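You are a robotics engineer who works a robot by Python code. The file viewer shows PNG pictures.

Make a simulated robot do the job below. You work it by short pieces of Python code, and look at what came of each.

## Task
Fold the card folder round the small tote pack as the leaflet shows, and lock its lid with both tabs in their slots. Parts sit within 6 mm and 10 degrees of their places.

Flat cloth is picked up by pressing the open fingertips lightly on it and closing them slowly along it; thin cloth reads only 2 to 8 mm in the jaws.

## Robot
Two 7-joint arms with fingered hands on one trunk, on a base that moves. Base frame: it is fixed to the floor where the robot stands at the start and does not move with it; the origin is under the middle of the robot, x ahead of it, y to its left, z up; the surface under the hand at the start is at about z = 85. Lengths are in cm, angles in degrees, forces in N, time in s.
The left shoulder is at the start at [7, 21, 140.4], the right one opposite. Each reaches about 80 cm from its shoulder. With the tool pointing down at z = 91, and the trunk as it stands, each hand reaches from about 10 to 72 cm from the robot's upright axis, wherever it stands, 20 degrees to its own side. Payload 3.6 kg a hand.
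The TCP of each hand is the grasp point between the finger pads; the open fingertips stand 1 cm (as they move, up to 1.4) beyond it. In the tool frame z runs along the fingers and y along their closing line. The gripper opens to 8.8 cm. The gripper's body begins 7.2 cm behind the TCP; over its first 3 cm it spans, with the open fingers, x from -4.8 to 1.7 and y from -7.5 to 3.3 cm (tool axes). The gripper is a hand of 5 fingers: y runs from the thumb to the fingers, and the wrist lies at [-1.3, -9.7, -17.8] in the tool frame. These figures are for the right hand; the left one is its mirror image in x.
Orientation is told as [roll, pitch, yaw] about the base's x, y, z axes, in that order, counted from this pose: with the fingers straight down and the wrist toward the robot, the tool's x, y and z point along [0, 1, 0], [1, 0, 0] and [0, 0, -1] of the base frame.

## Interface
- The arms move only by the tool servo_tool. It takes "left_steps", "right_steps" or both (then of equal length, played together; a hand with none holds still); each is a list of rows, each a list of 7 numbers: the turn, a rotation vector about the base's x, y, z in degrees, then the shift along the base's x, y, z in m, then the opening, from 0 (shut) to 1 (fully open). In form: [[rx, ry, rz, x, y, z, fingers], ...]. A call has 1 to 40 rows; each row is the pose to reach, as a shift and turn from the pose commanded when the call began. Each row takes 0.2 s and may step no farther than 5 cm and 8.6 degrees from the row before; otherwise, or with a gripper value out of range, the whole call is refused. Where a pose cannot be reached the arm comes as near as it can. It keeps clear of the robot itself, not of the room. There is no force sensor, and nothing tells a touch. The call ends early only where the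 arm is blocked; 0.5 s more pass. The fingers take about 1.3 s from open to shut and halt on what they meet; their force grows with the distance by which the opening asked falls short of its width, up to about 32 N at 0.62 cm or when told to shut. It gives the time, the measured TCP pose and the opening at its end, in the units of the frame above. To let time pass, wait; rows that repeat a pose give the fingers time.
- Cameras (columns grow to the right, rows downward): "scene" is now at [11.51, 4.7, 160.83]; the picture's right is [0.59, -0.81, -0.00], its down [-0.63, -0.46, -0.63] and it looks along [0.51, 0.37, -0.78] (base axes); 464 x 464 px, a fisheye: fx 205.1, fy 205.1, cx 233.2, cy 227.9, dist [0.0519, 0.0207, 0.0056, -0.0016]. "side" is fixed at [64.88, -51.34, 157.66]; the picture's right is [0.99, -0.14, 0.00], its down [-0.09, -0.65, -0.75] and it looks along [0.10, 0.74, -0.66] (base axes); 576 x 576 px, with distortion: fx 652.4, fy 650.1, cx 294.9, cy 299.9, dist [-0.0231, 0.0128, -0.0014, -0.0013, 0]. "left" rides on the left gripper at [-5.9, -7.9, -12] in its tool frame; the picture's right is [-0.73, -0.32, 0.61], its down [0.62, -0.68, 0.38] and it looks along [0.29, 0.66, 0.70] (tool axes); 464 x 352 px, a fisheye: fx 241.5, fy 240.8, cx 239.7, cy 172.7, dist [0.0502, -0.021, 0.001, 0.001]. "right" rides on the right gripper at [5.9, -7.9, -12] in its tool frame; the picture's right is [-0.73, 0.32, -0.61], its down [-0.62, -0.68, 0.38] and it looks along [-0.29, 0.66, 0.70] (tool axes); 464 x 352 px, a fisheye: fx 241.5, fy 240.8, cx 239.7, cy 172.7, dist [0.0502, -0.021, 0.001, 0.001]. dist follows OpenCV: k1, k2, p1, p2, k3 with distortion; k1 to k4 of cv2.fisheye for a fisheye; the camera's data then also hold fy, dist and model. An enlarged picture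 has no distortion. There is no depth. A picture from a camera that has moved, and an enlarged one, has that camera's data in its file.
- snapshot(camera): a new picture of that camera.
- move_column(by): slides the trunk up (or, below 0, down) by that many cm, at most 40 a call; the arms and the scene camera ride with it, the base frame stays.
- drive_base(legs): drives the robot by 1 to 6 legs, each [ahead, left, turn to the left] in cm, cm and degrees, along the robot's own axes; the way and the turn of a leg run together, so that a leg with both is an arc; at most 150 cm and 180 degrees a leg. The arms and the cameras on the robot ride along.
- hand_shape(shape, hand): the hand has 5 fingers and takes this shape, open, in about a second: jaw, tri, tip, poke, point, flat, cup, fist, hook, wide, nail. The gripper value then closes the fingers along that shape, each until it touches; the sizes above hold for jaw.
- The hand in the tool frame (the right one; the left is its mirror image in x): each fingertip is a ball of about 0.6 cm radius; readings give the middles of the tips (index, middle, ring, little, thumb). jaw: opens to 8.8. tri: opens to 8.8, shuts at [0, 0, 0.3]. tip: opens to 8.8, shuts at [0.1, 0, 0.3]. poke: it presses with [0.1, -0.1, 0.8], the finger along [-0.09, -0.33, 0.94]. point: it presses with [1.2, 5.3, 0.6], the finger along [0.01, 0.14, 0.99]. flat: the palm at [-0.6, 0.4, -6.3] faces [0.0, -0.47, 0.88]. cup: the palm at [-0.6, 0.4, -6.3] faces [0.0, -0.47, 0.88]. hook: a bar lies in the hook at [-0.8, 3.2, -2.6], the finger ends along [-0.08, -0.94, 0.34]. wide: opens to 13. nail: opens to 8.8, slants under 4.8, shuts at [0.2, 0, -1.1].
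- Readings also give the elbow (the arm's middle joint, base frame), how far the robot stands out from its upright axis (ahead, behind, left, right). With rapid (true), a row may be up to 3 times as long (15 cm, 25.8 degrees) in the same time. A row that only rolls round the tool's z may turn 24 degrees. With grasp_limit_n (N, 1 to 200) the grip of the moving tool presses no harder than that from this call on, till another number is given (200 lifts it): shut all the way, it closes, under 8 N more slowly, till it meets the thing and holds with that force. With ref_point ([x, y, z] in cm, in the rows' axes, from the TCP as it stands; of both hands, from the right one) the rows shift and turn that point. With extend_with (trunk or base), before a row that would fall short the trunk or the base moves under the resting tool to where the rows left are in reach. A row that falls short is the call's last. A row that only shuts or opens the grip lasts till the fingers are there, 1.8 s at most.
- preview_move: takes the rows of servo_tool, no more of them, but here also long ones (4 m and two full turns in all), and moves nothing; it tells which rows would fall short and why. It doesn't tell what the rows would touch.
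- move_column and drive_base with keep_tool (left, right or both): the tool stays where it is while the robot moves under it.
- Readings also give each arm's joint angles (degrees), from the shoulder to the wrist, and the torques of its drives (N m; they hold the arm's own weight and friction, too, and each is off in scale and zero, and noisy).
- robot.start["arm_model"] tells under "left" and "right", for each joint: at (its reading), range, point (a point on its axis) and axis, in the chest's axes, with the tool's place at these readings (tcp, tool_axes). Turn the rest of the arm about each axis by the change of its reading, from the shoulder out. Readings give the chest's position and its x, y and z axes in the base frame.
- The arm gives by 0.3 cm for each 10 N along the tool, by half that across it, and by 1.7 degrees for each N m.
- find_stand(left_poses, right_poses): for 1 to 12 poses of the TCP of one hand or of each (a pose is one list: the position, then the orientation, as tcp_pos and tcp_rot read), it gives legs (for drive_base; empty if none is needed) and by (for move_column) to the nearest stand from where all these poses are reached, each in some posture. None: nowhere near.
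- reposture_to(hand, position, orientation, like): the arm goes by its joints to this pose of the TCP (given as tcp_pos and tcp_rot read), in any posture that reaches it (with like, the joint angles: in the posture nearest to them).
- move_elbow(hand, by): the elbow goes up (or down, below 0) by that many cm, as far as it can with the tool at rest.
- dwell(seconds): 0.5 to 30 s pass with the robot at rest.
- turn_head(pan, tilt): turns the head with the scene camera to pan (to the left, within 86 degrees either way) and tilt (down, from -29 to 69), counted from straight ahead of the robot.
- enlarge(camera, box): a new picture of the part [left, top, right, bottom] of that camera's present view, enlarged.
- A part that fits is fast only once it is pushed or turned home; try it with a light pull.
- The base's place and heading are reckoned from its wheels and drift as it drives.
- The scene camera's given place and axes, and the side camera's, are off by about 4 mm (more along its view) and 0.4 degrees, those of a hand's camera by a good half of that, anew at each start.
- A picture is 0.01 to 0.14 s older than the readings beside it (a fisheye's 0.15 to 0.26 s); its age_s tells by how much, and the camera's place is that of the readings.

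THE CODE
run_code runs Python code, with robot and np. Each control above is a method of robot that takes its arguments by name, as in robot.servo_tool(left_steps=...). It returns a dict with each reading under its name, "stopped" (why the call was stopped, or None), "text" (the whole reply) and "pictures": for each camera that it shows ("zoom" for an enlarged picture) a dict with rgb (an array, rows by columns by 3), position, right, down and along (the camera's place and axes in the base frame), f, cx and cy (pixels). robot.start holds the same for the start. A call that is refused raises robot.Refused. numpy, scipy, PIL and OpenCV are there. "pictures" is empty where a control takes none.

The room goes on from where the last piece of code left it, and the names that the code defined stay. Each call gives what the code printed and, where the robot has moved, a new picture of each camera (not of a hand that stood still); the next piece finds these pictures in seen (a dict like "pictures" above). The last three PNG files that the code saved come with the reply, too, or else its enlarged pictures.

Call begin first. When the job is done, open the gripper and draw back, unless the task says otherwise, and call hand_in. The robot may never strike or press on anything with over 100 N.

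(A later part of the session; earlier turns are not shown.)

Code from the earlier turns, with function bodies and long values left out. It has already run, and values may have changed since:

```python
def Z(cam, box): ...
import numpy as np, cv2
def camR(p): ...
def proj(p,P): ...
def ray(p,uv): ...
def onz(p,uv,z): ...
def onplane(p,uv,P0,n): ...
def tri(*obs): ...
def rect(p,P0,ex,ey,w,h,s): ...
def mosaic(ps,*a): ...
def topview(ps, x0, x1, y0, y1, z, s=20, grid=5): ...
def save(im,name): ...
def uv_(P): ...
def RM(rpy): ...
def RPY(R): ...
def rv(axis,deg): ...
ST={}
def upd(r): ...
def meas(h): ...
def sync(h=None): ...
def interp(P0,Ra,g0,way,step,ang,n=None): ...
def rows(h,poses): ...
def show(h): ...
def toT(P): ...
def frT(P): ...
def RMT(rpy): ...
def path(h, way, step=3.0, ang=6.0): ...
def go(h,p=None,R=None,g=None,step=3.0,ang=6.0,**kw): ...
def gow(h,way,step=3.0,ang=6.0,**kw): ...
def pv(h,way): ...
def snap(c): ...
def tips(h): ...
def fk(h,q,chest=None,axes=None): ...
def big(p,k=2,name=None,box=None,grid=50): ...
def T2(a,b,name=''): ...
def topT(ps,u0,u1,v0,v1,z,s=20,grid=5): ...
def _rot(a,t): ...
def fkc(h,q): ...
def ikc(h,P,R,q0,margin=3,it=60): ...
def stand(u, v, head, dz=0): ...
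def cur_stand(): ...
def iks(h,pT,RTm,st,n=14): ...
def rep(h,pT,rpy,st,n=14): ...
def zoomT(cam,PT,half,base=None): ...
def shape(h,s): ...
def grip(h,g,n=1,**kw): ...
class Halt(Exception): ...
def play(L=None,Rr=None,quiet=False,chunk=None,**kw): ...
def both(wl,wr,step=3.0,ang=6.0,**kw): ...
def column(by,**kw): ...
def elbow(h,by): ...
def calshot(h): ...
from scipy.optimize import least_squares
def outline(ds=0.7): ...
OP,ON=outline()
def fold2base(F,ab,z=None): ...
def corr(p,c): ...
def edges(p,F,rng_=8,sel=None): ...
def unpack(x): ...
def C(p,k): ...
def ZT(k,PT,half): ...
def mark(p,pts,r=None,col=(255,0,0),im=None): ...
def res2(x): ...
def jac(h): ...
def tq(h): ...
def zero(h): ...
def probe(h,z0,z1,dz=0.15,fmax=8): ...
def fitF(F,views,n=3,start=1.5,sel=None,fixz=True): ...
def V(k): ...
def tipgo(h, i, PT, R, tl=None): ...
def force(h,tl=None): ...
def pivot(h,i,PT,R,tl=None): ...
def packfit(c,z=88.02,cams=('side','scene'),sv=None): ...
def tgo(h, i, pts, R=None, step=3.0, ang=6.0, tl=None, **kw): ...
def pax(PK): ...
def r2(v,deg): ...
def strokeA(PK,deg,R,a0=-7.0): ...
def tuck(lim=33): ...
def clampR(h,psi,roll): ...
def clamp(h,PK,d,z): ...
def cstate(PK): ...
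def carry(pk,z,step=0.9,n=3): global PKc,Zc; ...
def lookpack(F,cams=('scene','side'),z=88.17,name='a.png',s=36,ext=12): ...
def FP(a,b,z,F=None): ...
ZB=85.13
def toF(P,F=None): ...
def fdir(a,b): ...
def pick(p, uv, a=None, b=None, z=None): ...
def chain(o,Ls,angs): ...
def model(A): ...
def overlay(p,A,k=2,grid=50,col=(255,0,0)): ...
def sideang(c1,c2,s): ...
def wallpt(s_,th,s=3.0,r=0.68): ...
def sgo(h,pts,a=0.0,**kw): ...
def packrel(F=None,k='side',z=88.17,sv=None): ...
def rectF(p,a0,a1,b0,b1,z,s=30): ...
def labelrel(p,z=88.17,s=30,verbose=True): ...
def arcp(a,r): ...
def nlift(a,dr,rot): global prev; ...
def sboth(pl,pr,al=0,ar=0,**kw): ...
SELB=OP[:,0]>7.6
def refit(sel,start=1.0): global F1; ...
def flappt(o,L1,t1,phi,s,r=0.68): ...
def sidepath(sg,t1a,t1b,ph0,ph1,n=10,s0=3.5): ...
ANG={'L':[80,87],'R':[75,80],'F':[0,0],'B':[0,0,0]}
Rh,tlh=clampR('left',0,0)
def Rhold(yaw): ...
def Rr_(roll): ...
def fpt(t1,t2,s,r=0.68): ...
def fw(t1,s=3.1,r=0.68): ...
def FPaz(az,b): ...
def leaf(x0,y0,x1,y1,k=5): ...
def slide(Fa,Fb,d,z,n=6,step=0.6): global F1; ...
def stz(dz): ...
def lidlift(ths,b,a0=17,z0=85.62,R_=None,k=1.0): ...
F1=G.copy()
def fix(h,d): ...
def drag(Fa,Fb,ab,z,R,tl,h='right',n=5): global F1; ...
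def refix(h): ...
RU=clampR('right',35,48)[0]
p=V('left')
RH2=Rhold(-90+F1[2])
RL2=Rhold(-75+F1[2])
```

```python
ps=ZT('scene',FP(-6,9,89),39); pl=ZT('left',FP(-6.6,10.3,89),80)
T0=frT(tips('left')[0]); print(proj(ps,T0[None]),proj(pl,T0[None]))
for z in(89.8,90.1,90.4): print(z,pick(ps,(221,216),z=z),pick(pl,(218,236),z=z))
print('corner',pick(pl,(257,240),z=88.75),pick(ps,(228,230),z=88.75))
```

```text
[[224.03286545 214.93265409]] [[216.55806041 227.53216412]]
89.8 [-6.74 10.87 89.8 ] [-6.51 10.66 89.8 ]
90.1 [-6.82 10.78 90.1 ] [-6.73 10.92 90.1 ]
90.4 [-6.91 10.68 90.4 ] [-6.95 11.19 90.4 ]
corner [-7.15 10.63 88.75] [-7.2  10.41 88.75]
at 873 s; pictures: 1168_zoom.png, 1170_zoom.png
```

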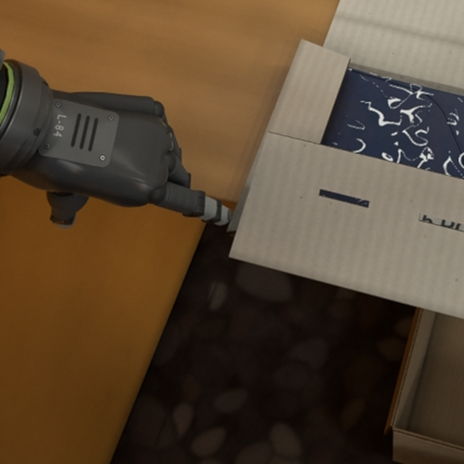

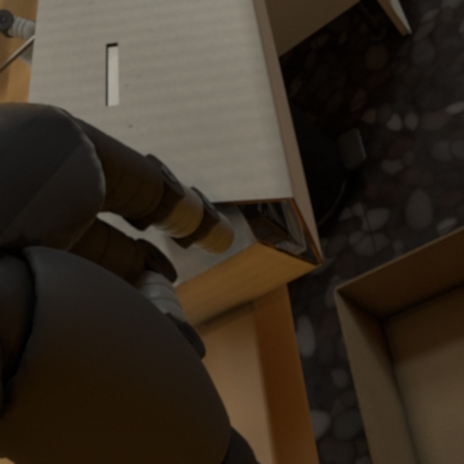

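```python
tgo('left',0,[FP(-6.45,10.0,89.65)],RL2,step=0.3,quiet=True); print(force('left'),toF(tips('left')[0]).round(2))
tgo('left',0,[FP(a,10.0,z) for a,z in((-6.45,89.25),(-6.65,89.0),(-6.9,88.8),(-7.1,88.6))],RL2,step=0.15); print(force('left'),toF(tips('left')[0]).round(2))
save(overlay(V('right'),ANG,2),'a.png')
save(overlay(ZT('left',FP(-6.6,10.3,89),80),ANG,2),'b.png')
```

```text
[ 0.  -0.4  0.6] [-6.65  9.92 89.75]
left T [47.1  22.09 88.97] err [ 0.09 -0.    0.18] 0.4deg gap 8.03 elbowT [ 17.4  36.4 113.7] q [-2.3, 44.2, -22.8, 101.8, 75.4, -66.4, -72.5]
[-1.   2.1 -0.7] [-7.25 10.23 88.76]
at 881 s; pictures: scene, left, side, a.png, b.png
```

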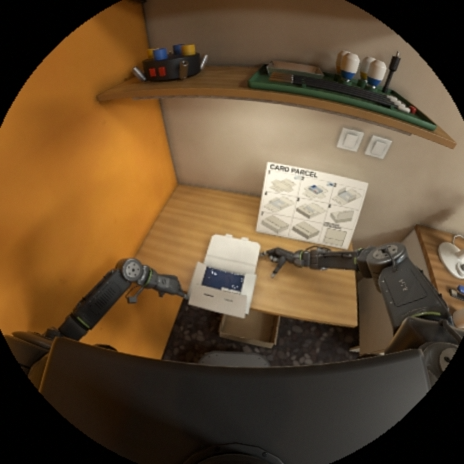

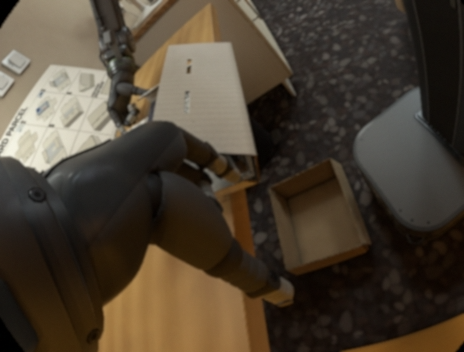

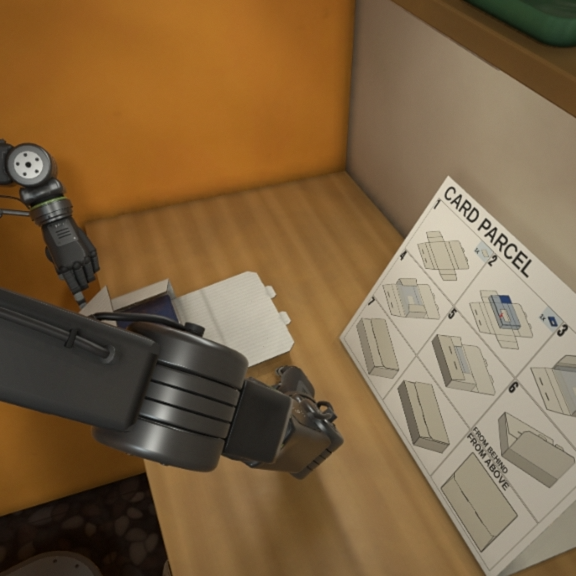

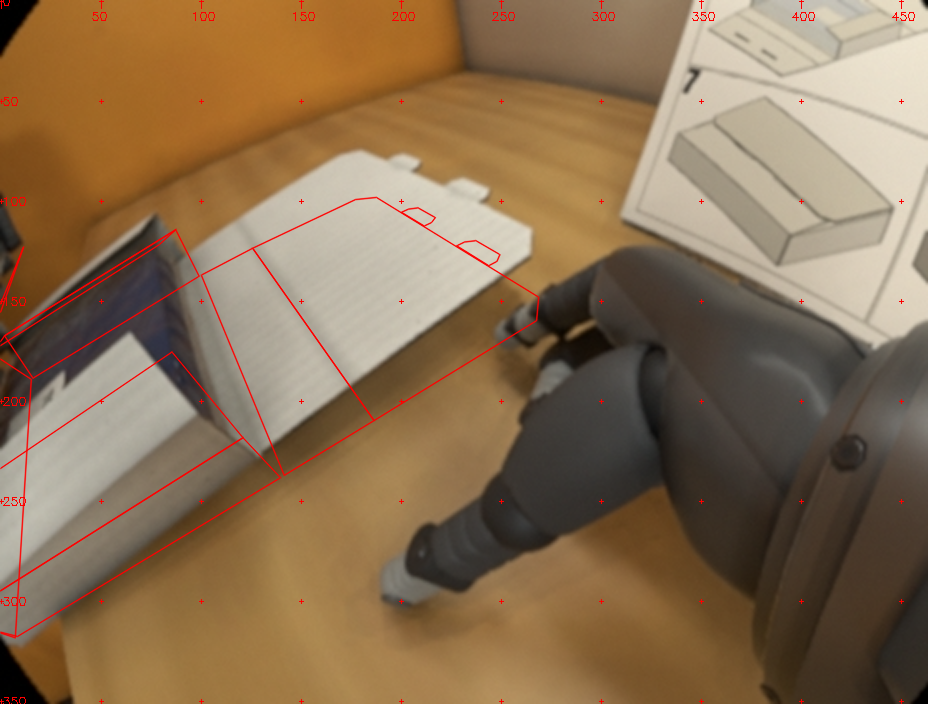

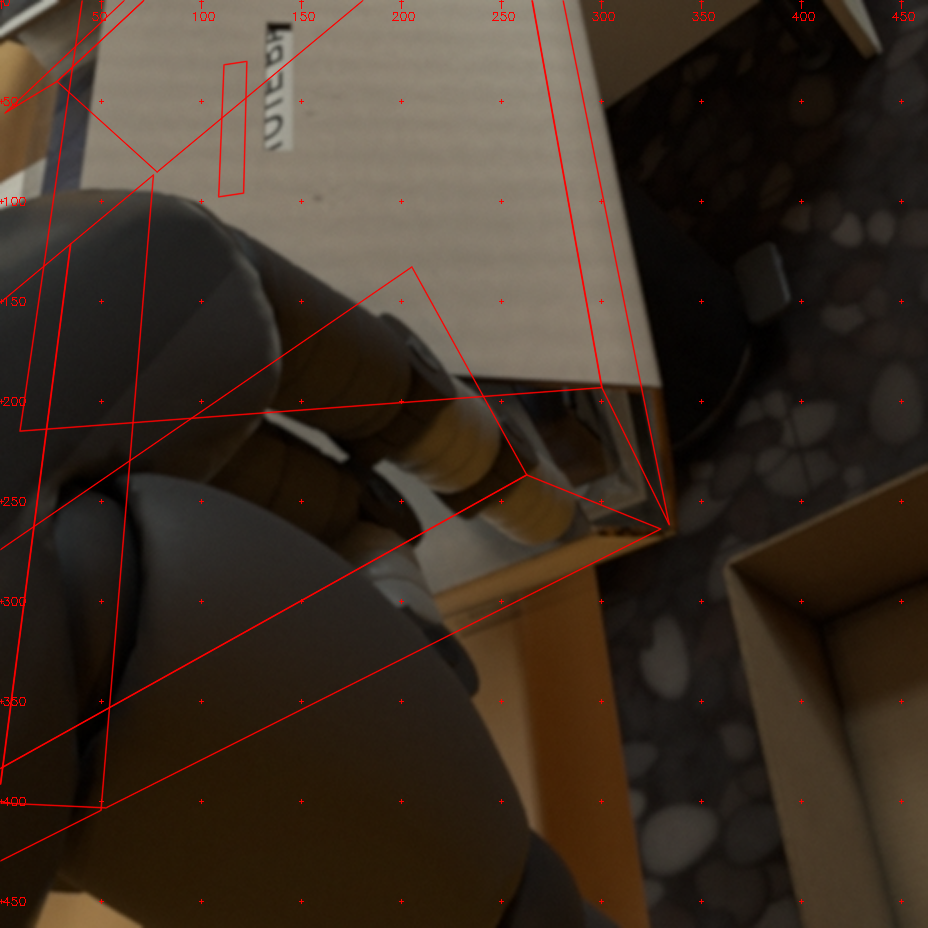

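```python
tgo('right',0,[FP(17.2,-9.0,86.3)],RU,step=1.2); print(force('right'),toF(tips('right')[0]).round(2))
save(overlay(V('right'),ANG,2),'a.png')
save(overlay(ZT('scene',FP(5,0,87),66),ANG,2),'b.png')
```

```text
right T [68.48 -4.7  86.49] err [-0.04 -0.03  0.11] 0.3deg gap 8.77 elbowT [ 54.  -32.5 121.2] q [60.1, 28.0, -123.9, 55.5, 33.4, 31.5, 97.5]
[-0.1  1.  -0.4] [17.16 -9.03 86.43]
at 885 s; pictures: scene, right, side, a.png, b.png
```

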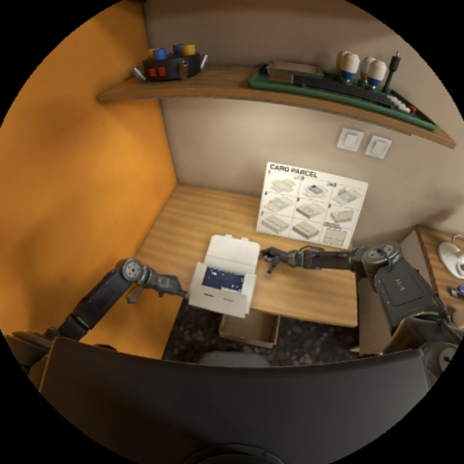

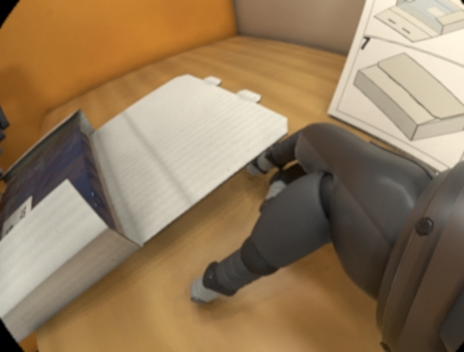

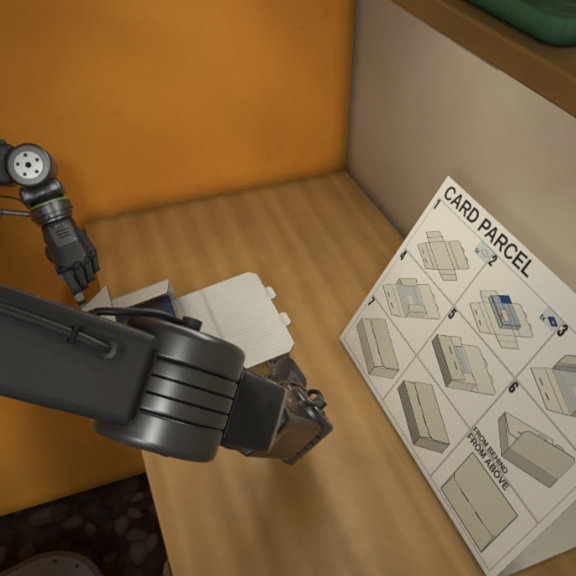

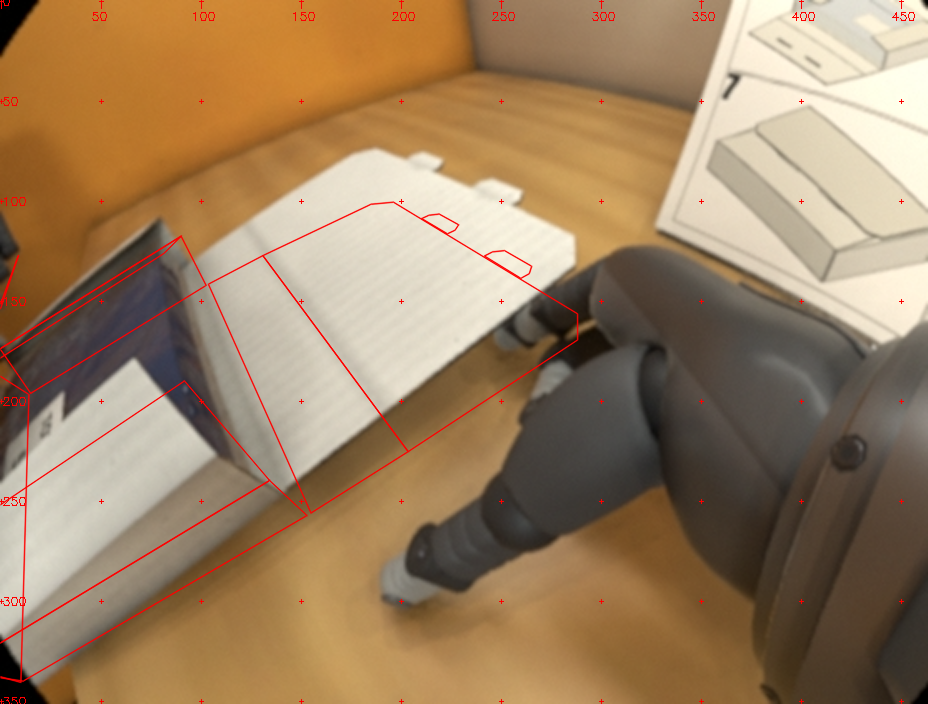

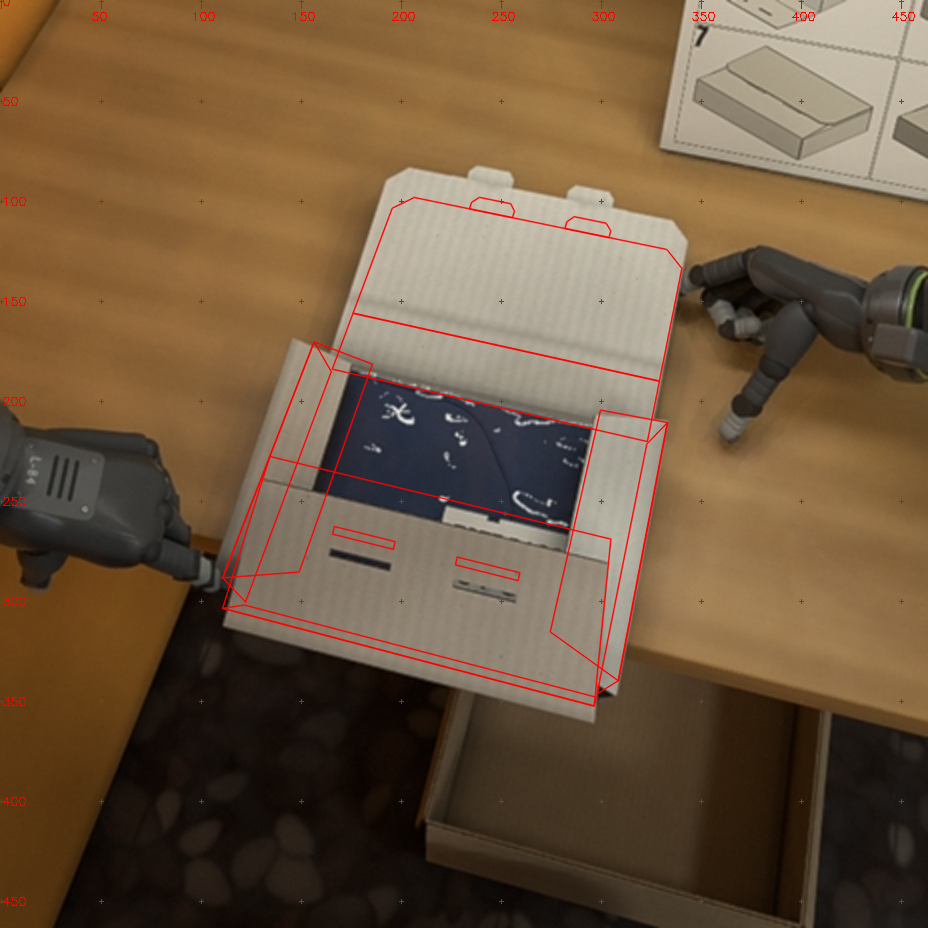

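```python
tgo('right',0,[(FP(17.2,-8.75,86.8),clampR('right',35,51)[0]),(FP(17.15,-8.3,87.4),clampR('right',35,56)[0]),(FP(17.1,-7.9,88.0),clampR('right',35,61)[0])],step=0.5,ang=2.5); print(force('right'),toF(tips('right')[0]).round(2),tips('right')[:,2].round(2))
save(overlay(V('right'),ANG,2),'a.png')
save(overlay(ZT('scene',FP(5,0,87),66),ANG,2),'b.png')
```

```text
right T [68.6  -3.52 88.07] err [0.16 0.07 0.01] 0.3deg gap 8.76 elbowT [ 53.6 -30.2 118.9] q [56.4, 23.4, -123.8, 43.1, 34.2, 48.0, 107.3]
[0.1 0.  0.1] [17.27 -7.84 88.01] [88.01 89.35 88.49 87.89 88.01]
at 891 s; pictures: scene, right, side, a.png, b.png
```

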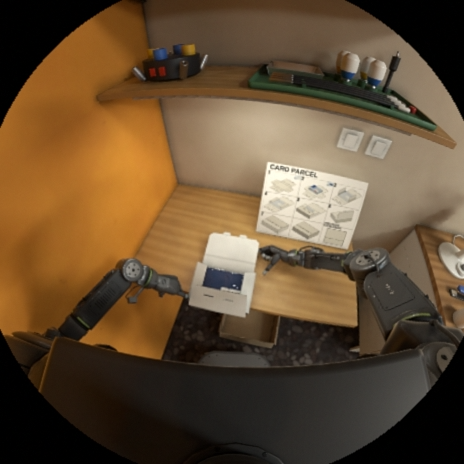

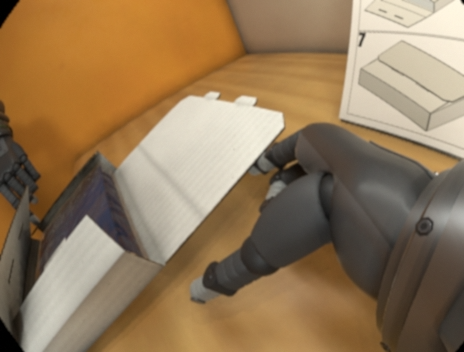

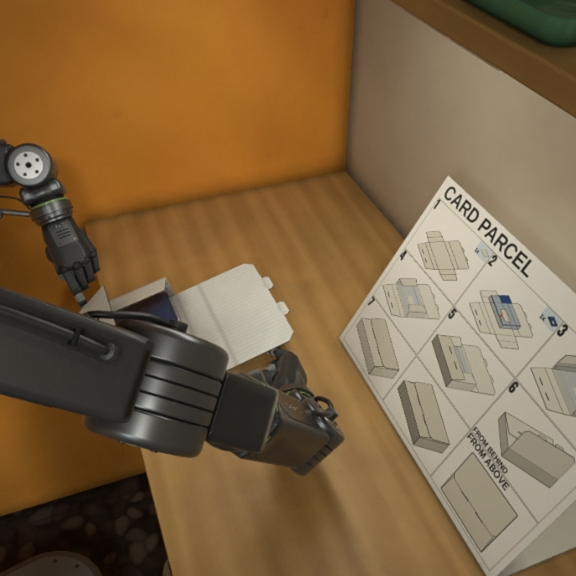

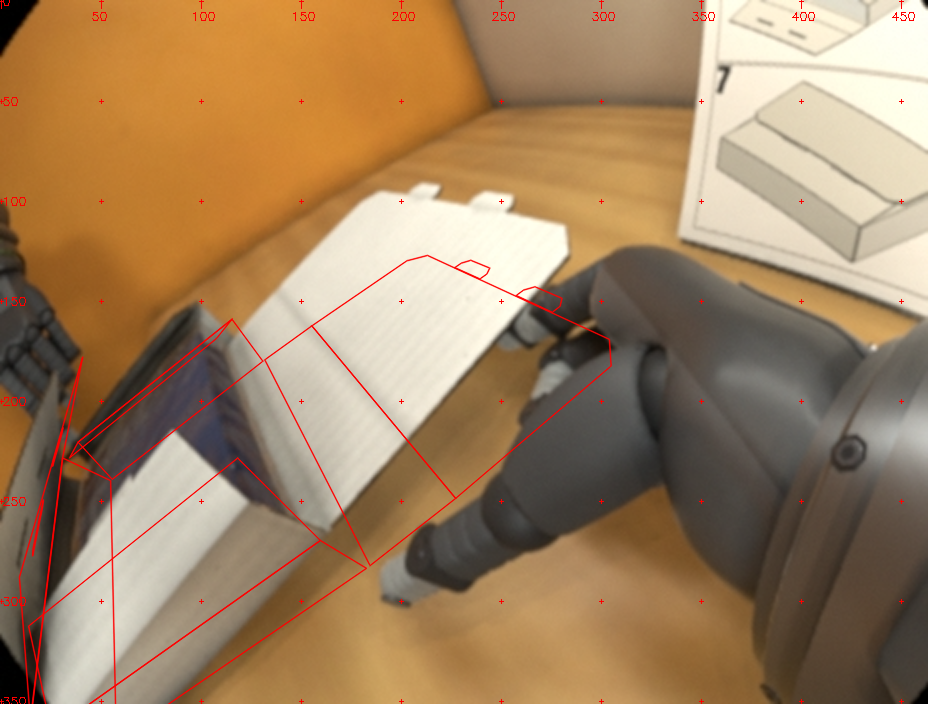

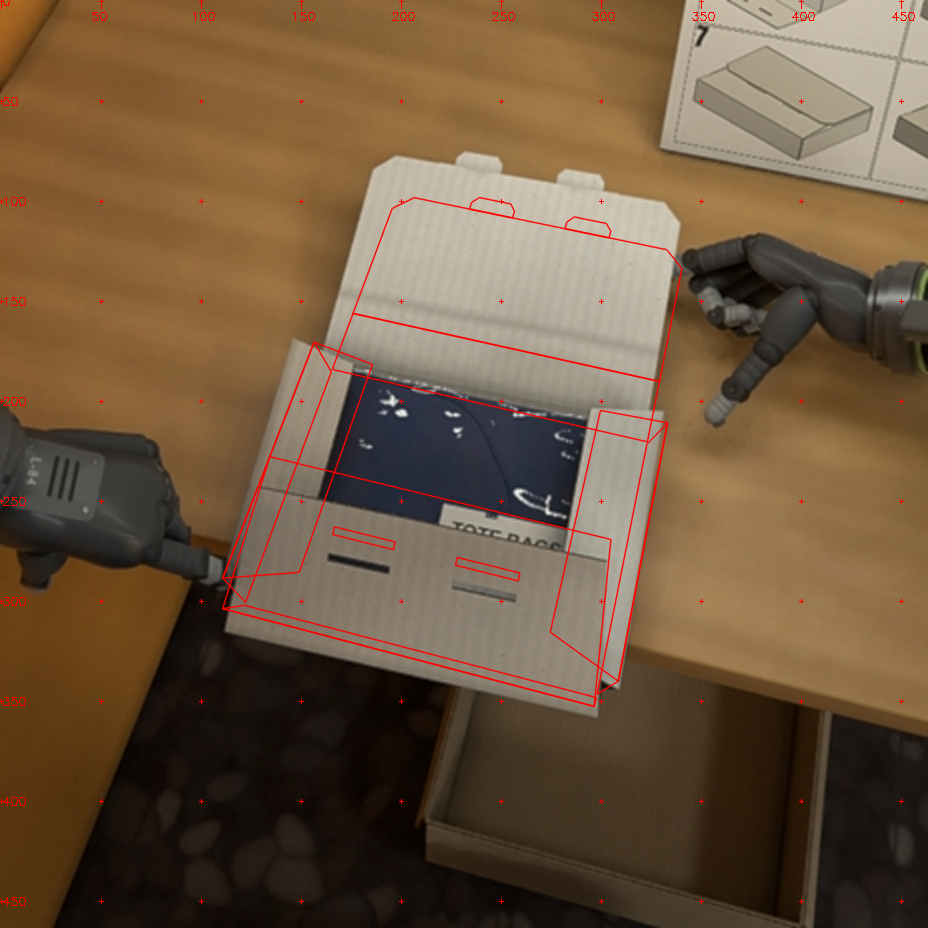

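```python
tgo('left',0,[FP(-6.9,10.1,89.2),FP(-6.8,10.3,89.8),FP(-6.8,11.5,91.5)],RL2,step=0.3)
save(overlay(V('right'),ANG,2),'a.png')
tgo('left',0,[FP(-5,11.5,96.5)],RL2)
grip('left',0.68)
tgo('left',0,[FP(4.0,0.8,97)],RL2,tl=tlh)
save(overlay(V('right'),ANG,2),'b.png')
save(overlay(ZT('scene',FP(5,0,87),66),ANG,2),'c.png')
```

```text
left T [47.41 22.61 91.99] err [-0.06 -0.05  0.07] 0.3deg gap 7.7 elbowT [ 17.7  38.3 114.7] q [-1.0, 48.0, -22.7, 106.1, 77.7, -67.4, -68.6]
left T [49.15 23.3  96.77] err [ 0.12 -0.24  0.13] 0.4deg gap 7.7 elbowT [ 18.7  37.3 114.6] q [1.0, 46.0, -15.6, 110.1, 77.6, -77.1, -64.4]
left T [59.44  7.83 97.27] err [ 0.11 -0.21 -0.  ] 0.5deg gap 6.2 elbowT [ 32.6  32.  113.4] q [29.8, 29.3, -47.0, 98.4, 66.7, -70.5, -44.4]
at 910 s; pictures: scene, right, left, side, a.png, b.png, c.png
```

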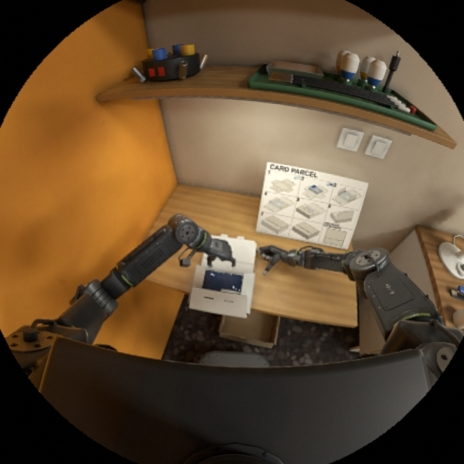

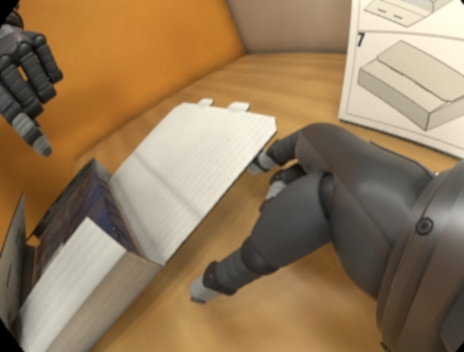

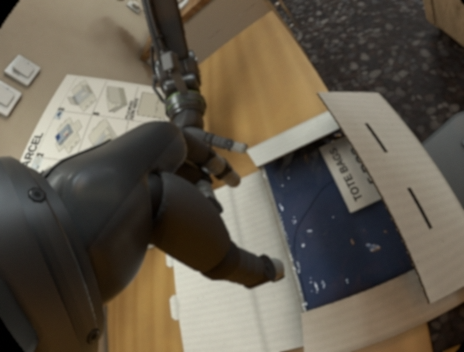

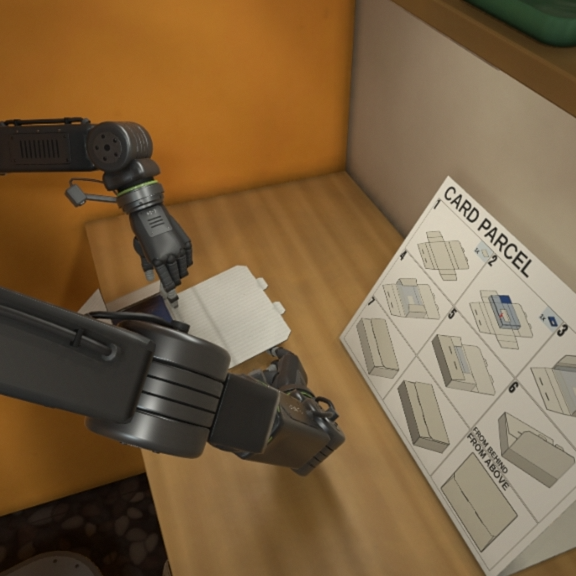

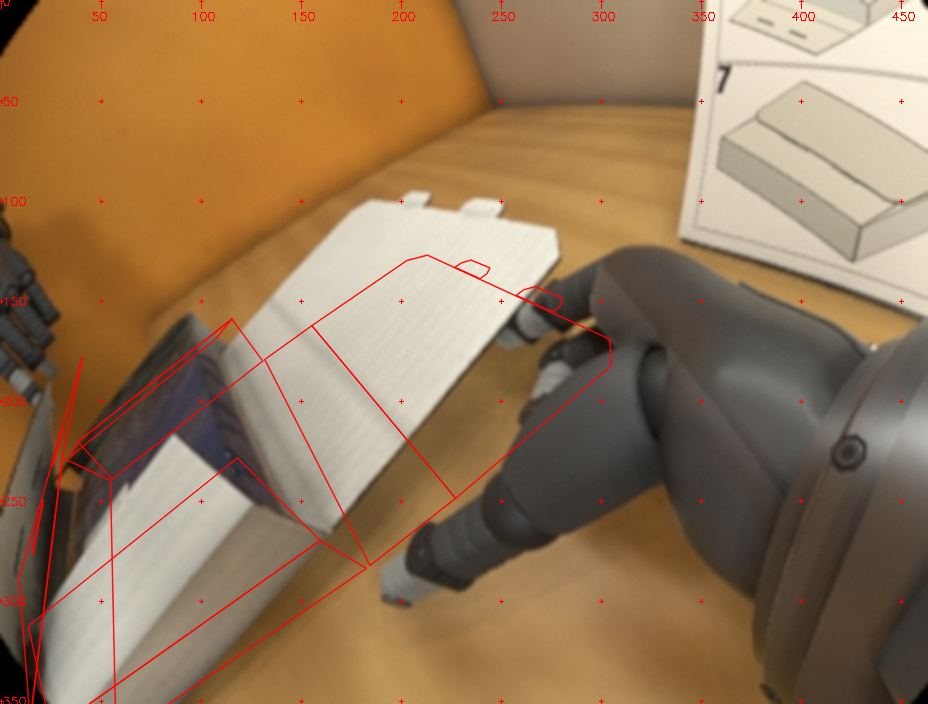

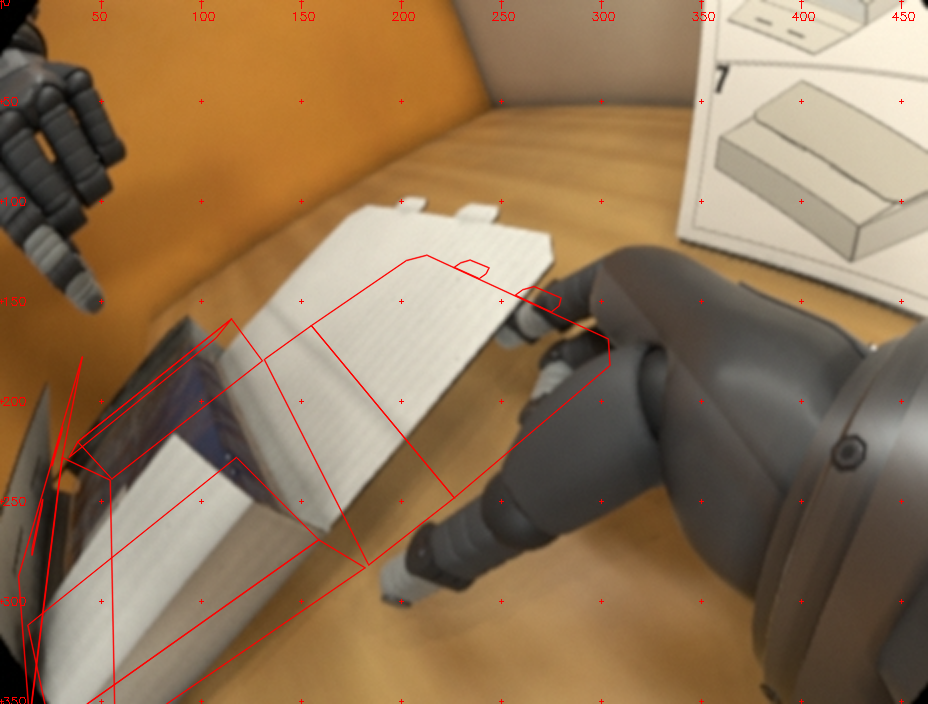

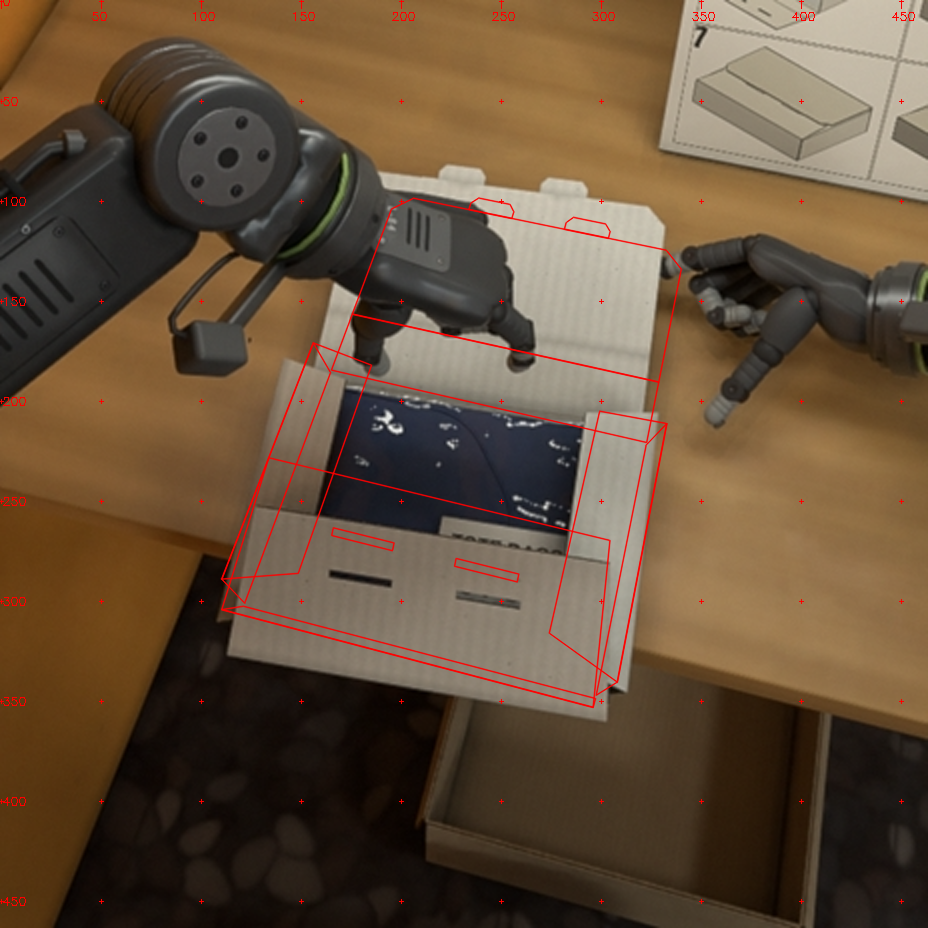

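```python
RU3=clampR('right',35,61)[0]; RL3=Rhold(-75+4)
tgo('left',0,[FP(3.6,0.9,91.0)],RL3,tl=tlh,step=3,quiet=True); zero('left')
wl=[(tipgo('left',0,FP(3.6,0.9,z),RL3,tlh),RL3,None) for z in(90,89.3,88.7,88.2,87.8)]
wr=[(tipgo('right',0,FP(17.1,b,z),RU3,None),RU3,None) for b,z in((-7.9,88.0),(-7.7,87.95),(-7.45,87.9),(-7.2,87.85),(-7.0,87.85))]
both(wl,wr,step=2); print(force('left'),force('right'),[toF(t).round(2) for t in tips('left')[[0,4]]],toF(tips('right')[0]).round(2))
save(overlay(V('right'),ANG,2),'a.png')
save(overlay(ZT('scene',FP(5,0,87),66),ANG,2),'c.png')
```

```text
left T [59.01  7.89 88.91] err [ 0.07 -0.25  0.84] 0.3deg gap 5.85 elbowT [ 30.7  30.  111.4] q [24.2, 26.2, -48.7, 86.9, 63.0, -59.3, -50.8]
right T [68.44 -2.87 88.03] err [ 0.13 -0.07  0.17] 0.2deg gap 8.22 elbowT [ 53.5 -30.  118.7] q [56.5, 22.5, -123.9, 43.1, 34.0, 46.7, 108.1]
[ -1.5   2.6 -14.8] [-0.5  2.4  0.7] [array([ 4.85, -2.7 , 88.62]), array([ 2.52,  4.3 , 88.65])] [17.13 -7.23 87.91]
at 914 s; pictures: scene, right, left, side, a.png, c.png
```

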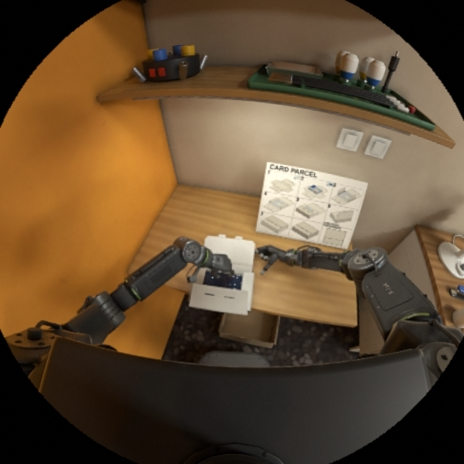

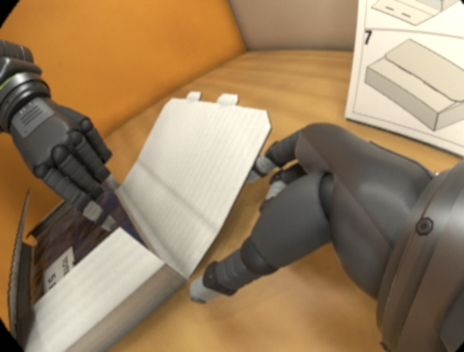

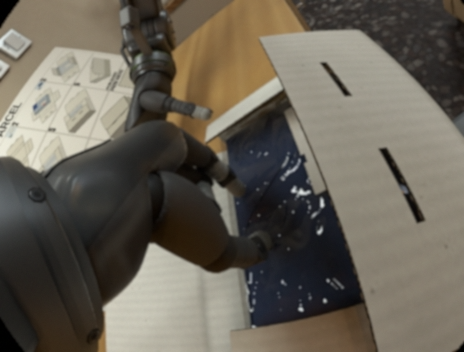

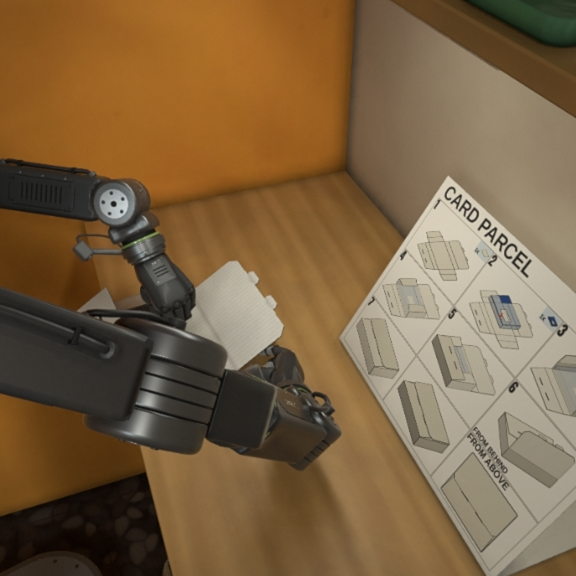

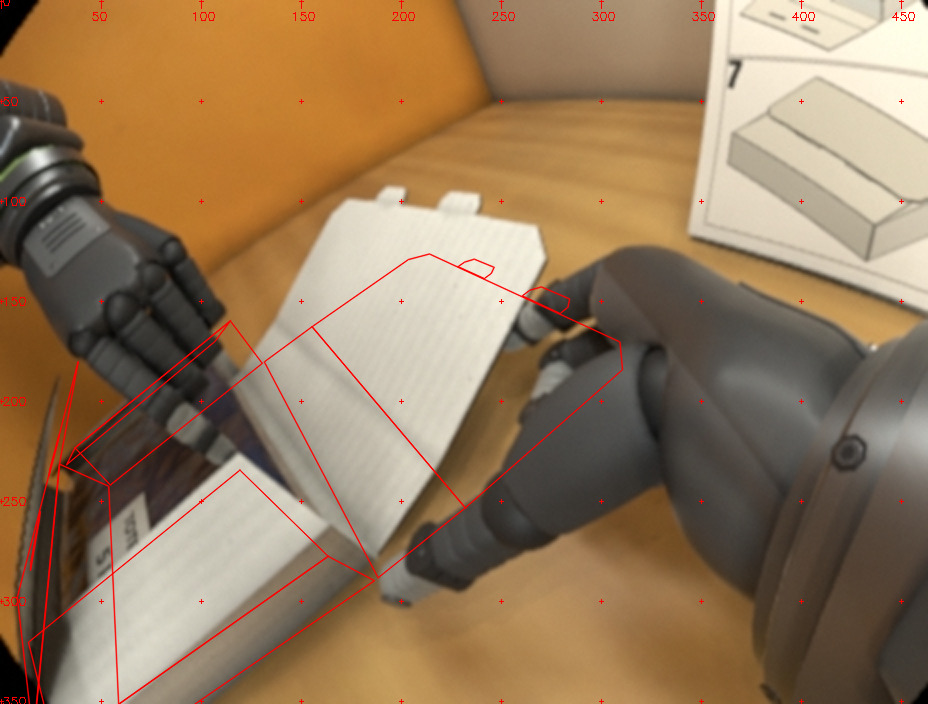

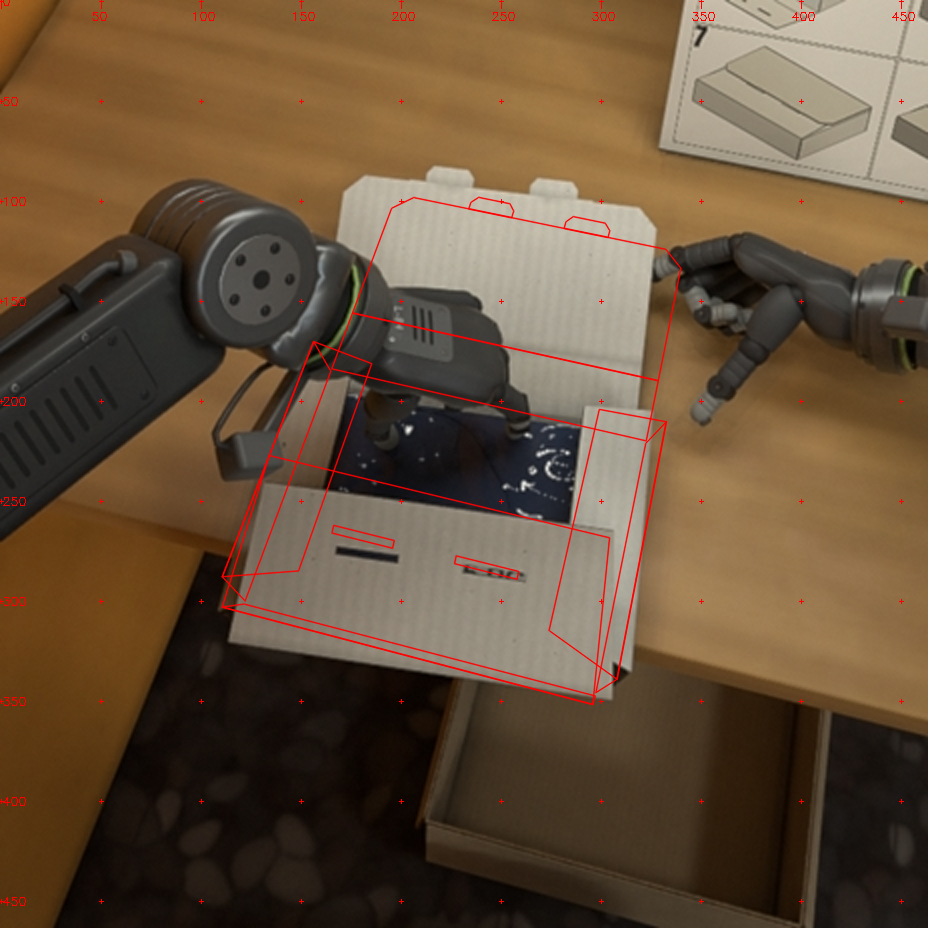

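```python
ps=ZT('scene',FP(5,0,87),66); pr=V('right')
A_=pick(ps,(114,320),z=88.8); B_=pick(ps,(305.5,349),z=88.8); C_=pick(pr,(188,277),z=85.15); print(A_,B_,C_)
src=np.array([[-8.7,9.9],[-8.7,-9.9],[7.37,-9.9]]); dst=np.array([FP(*q)[:2] for q in(A_,B_,C_)])
def rigid(src,dst):
    r=least_squares(lambda x:(np.array([x[:2]+r2(s,x[2]) for s in src])-dst).ravel(),F1[:3]); print(r.x.round(2),r.fun.round(2)); return np.r_[r.x,85.2,1]
F1=rigid(src,dst)
upd(robot.dwell(seconds=0.5)); print(ST['left_finger_gap'],force('left'),[toF(t).round(2) for t in tips('left')],[toF(t).round(2) for t in tips('right')])
A=dict(ANG); A['B']=[15,9,0]
save(overlay(V('right'),A,2),'a.png'); save(overlay(ZT('scene',FP(5,0,87),66),A,2),'c.png')
```

```text
[-10.22   8.89  88.8 ] [ -8.22 -10.8   88.8 ] [ 7.68 -9.   85.15]
[54.72  7.27  5.74] [-0.08  0.04 -0.    0.04  0.08 -0.08]
5.52 [ -1.8   4.6 -16.2] [array([ 5.09, -3.13, 88.61]), array([ 4.93,  0.55, 92.95]), array([ 6.12,  1.15, 93.49]), array([ 7.06,  1.49, 94.17]), array([ 3.6 ,  3.36, 88.67])] [array([16.11, -9.16, 87.99]), array([ 14.2 , -14.93,  89.38]), array([ 14.48, -16.25,  88.53]), array([ 15.01, -17.01,  87.94]), array([  8.26, -13.73,  88.07])]
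at 919 s; pictures: scene, right, left, side, a.png, c.png
```

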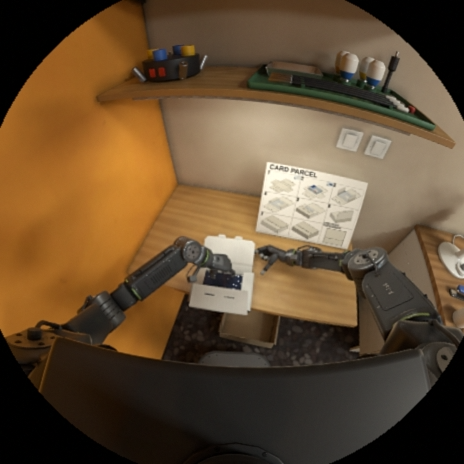

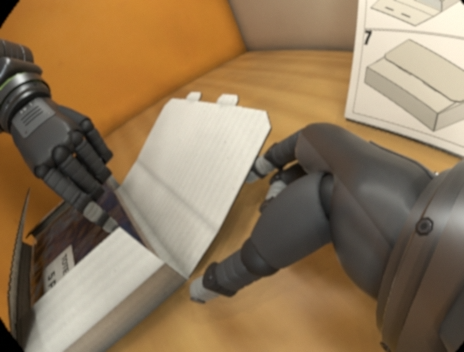

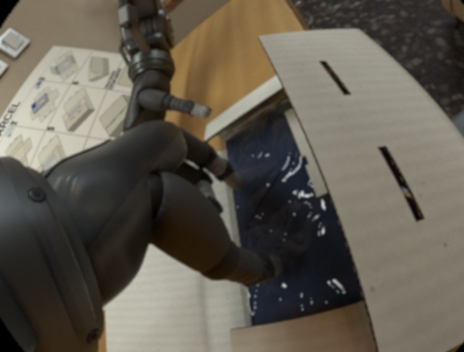

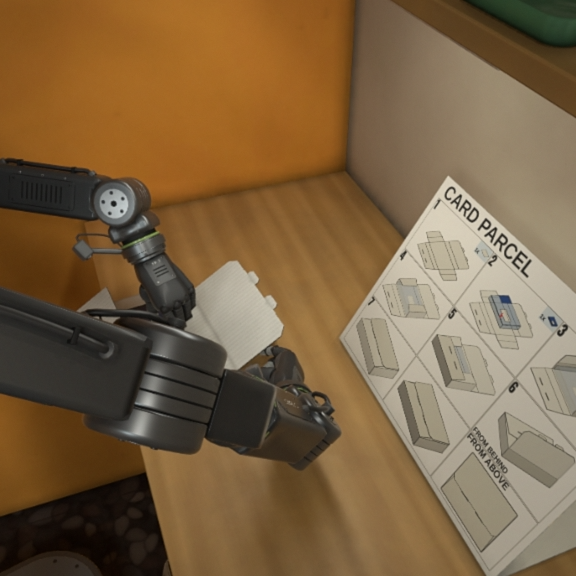

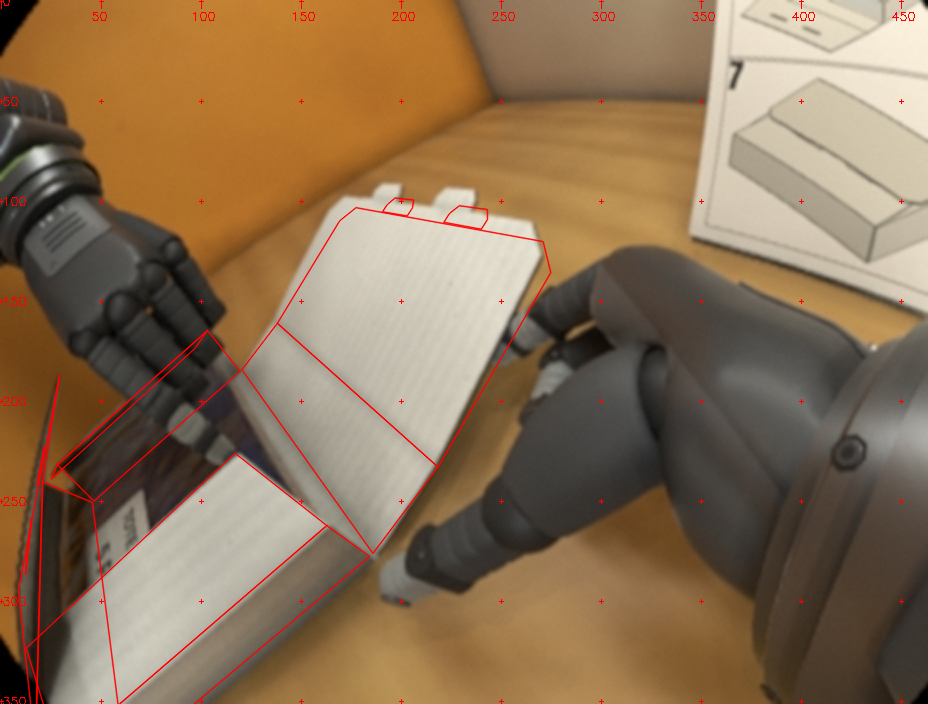

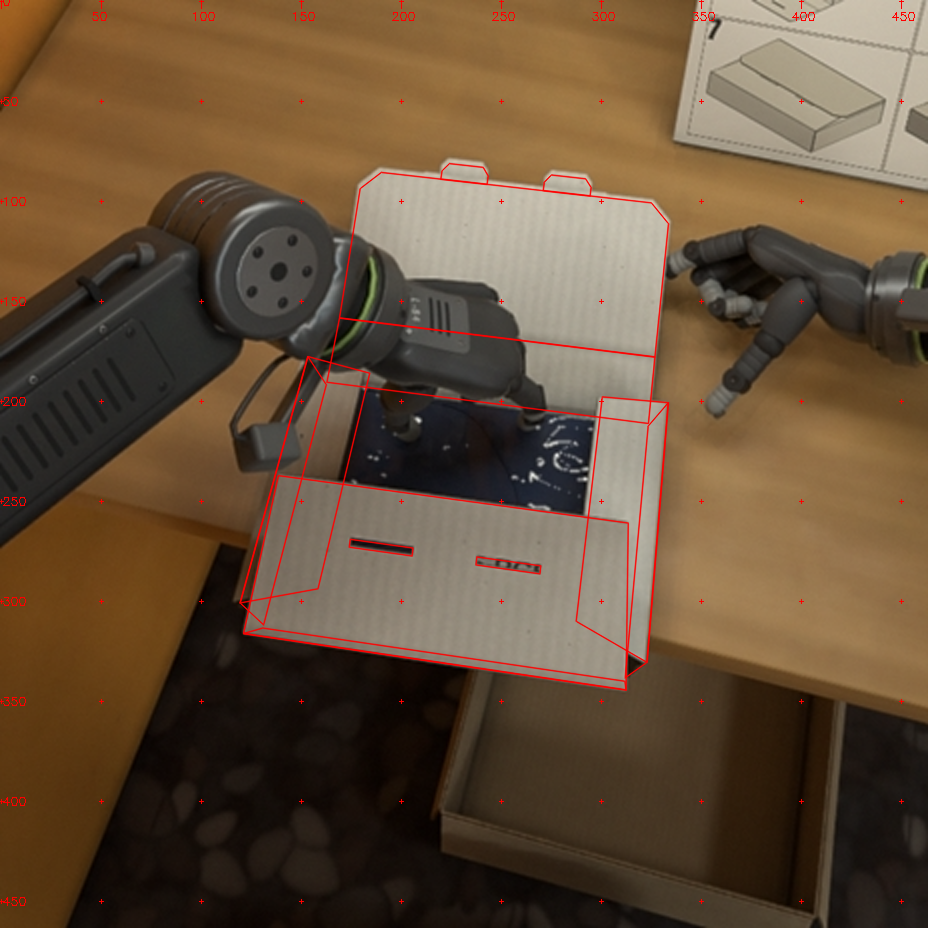

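```python
def rp(th,r,b): t=np.radians(th); return FP(7.37+r*np.cos(t),b,ZB+r*np.sin(t))
w=[(rp(21,9.1,-8.9),clampR('right',36,63)[0]),(rp(26,9.0,-8.5),clampR('right',38,67)[0]),(rp(32,8.9,-8.1),clampR('right',40,71)[0]),(rp(40,8.7,-7.9),clampR('right',42,72)[0])]
tgo('right',0,w,step=0.6,ang=3); print(force('right'),force('left'))
A['B']=[35,18,0]; save(overlay(V('right'),A,2),'a.png')
R4=clampR('right',42,72)[0]
tgo('right',0,[rp(th,r,-7.9) for th,r in((46,8.6),(52,8.5),(58,8.4),(63,8.3))],R4,step=0.6); print(force('right'),force('left'))
upd(robot.dwell(seconds=2))
A['B']=[60,16,0]; save(overlay(V('right'),A,2),'b.png'); save(overlay(ZT('scene',FP(5,0,87),66),A,2),'c.png')
```

```text
right T [66.69 -2.21 90.77] err [ 0.13 -0.08  0.04] 0.3deg gap 7.58 elbowT [ 53.2 -28.1 117.8] q [54.7, 19.2, -124.4, 35.0, 32.2, 62.3, 116.2]
[-1.7 -1.7  0.7] [ -2.6   3.5 -15. ]
right T [63.47 -2.56 92.65] err [-0.07 -0.1   0.04] 0.6deg gap 7.71 elbowT [ 53.9 -32.5 120.6] q [58.8, 28.6, -122.9, 56.4, 32.2, 52.9, 108.6]
[-2.1  0.   0.7] [ -1.2   1.8 -16.4]
at 929 s; pictures: scene, right, side, a.png, b.png, c.png
```

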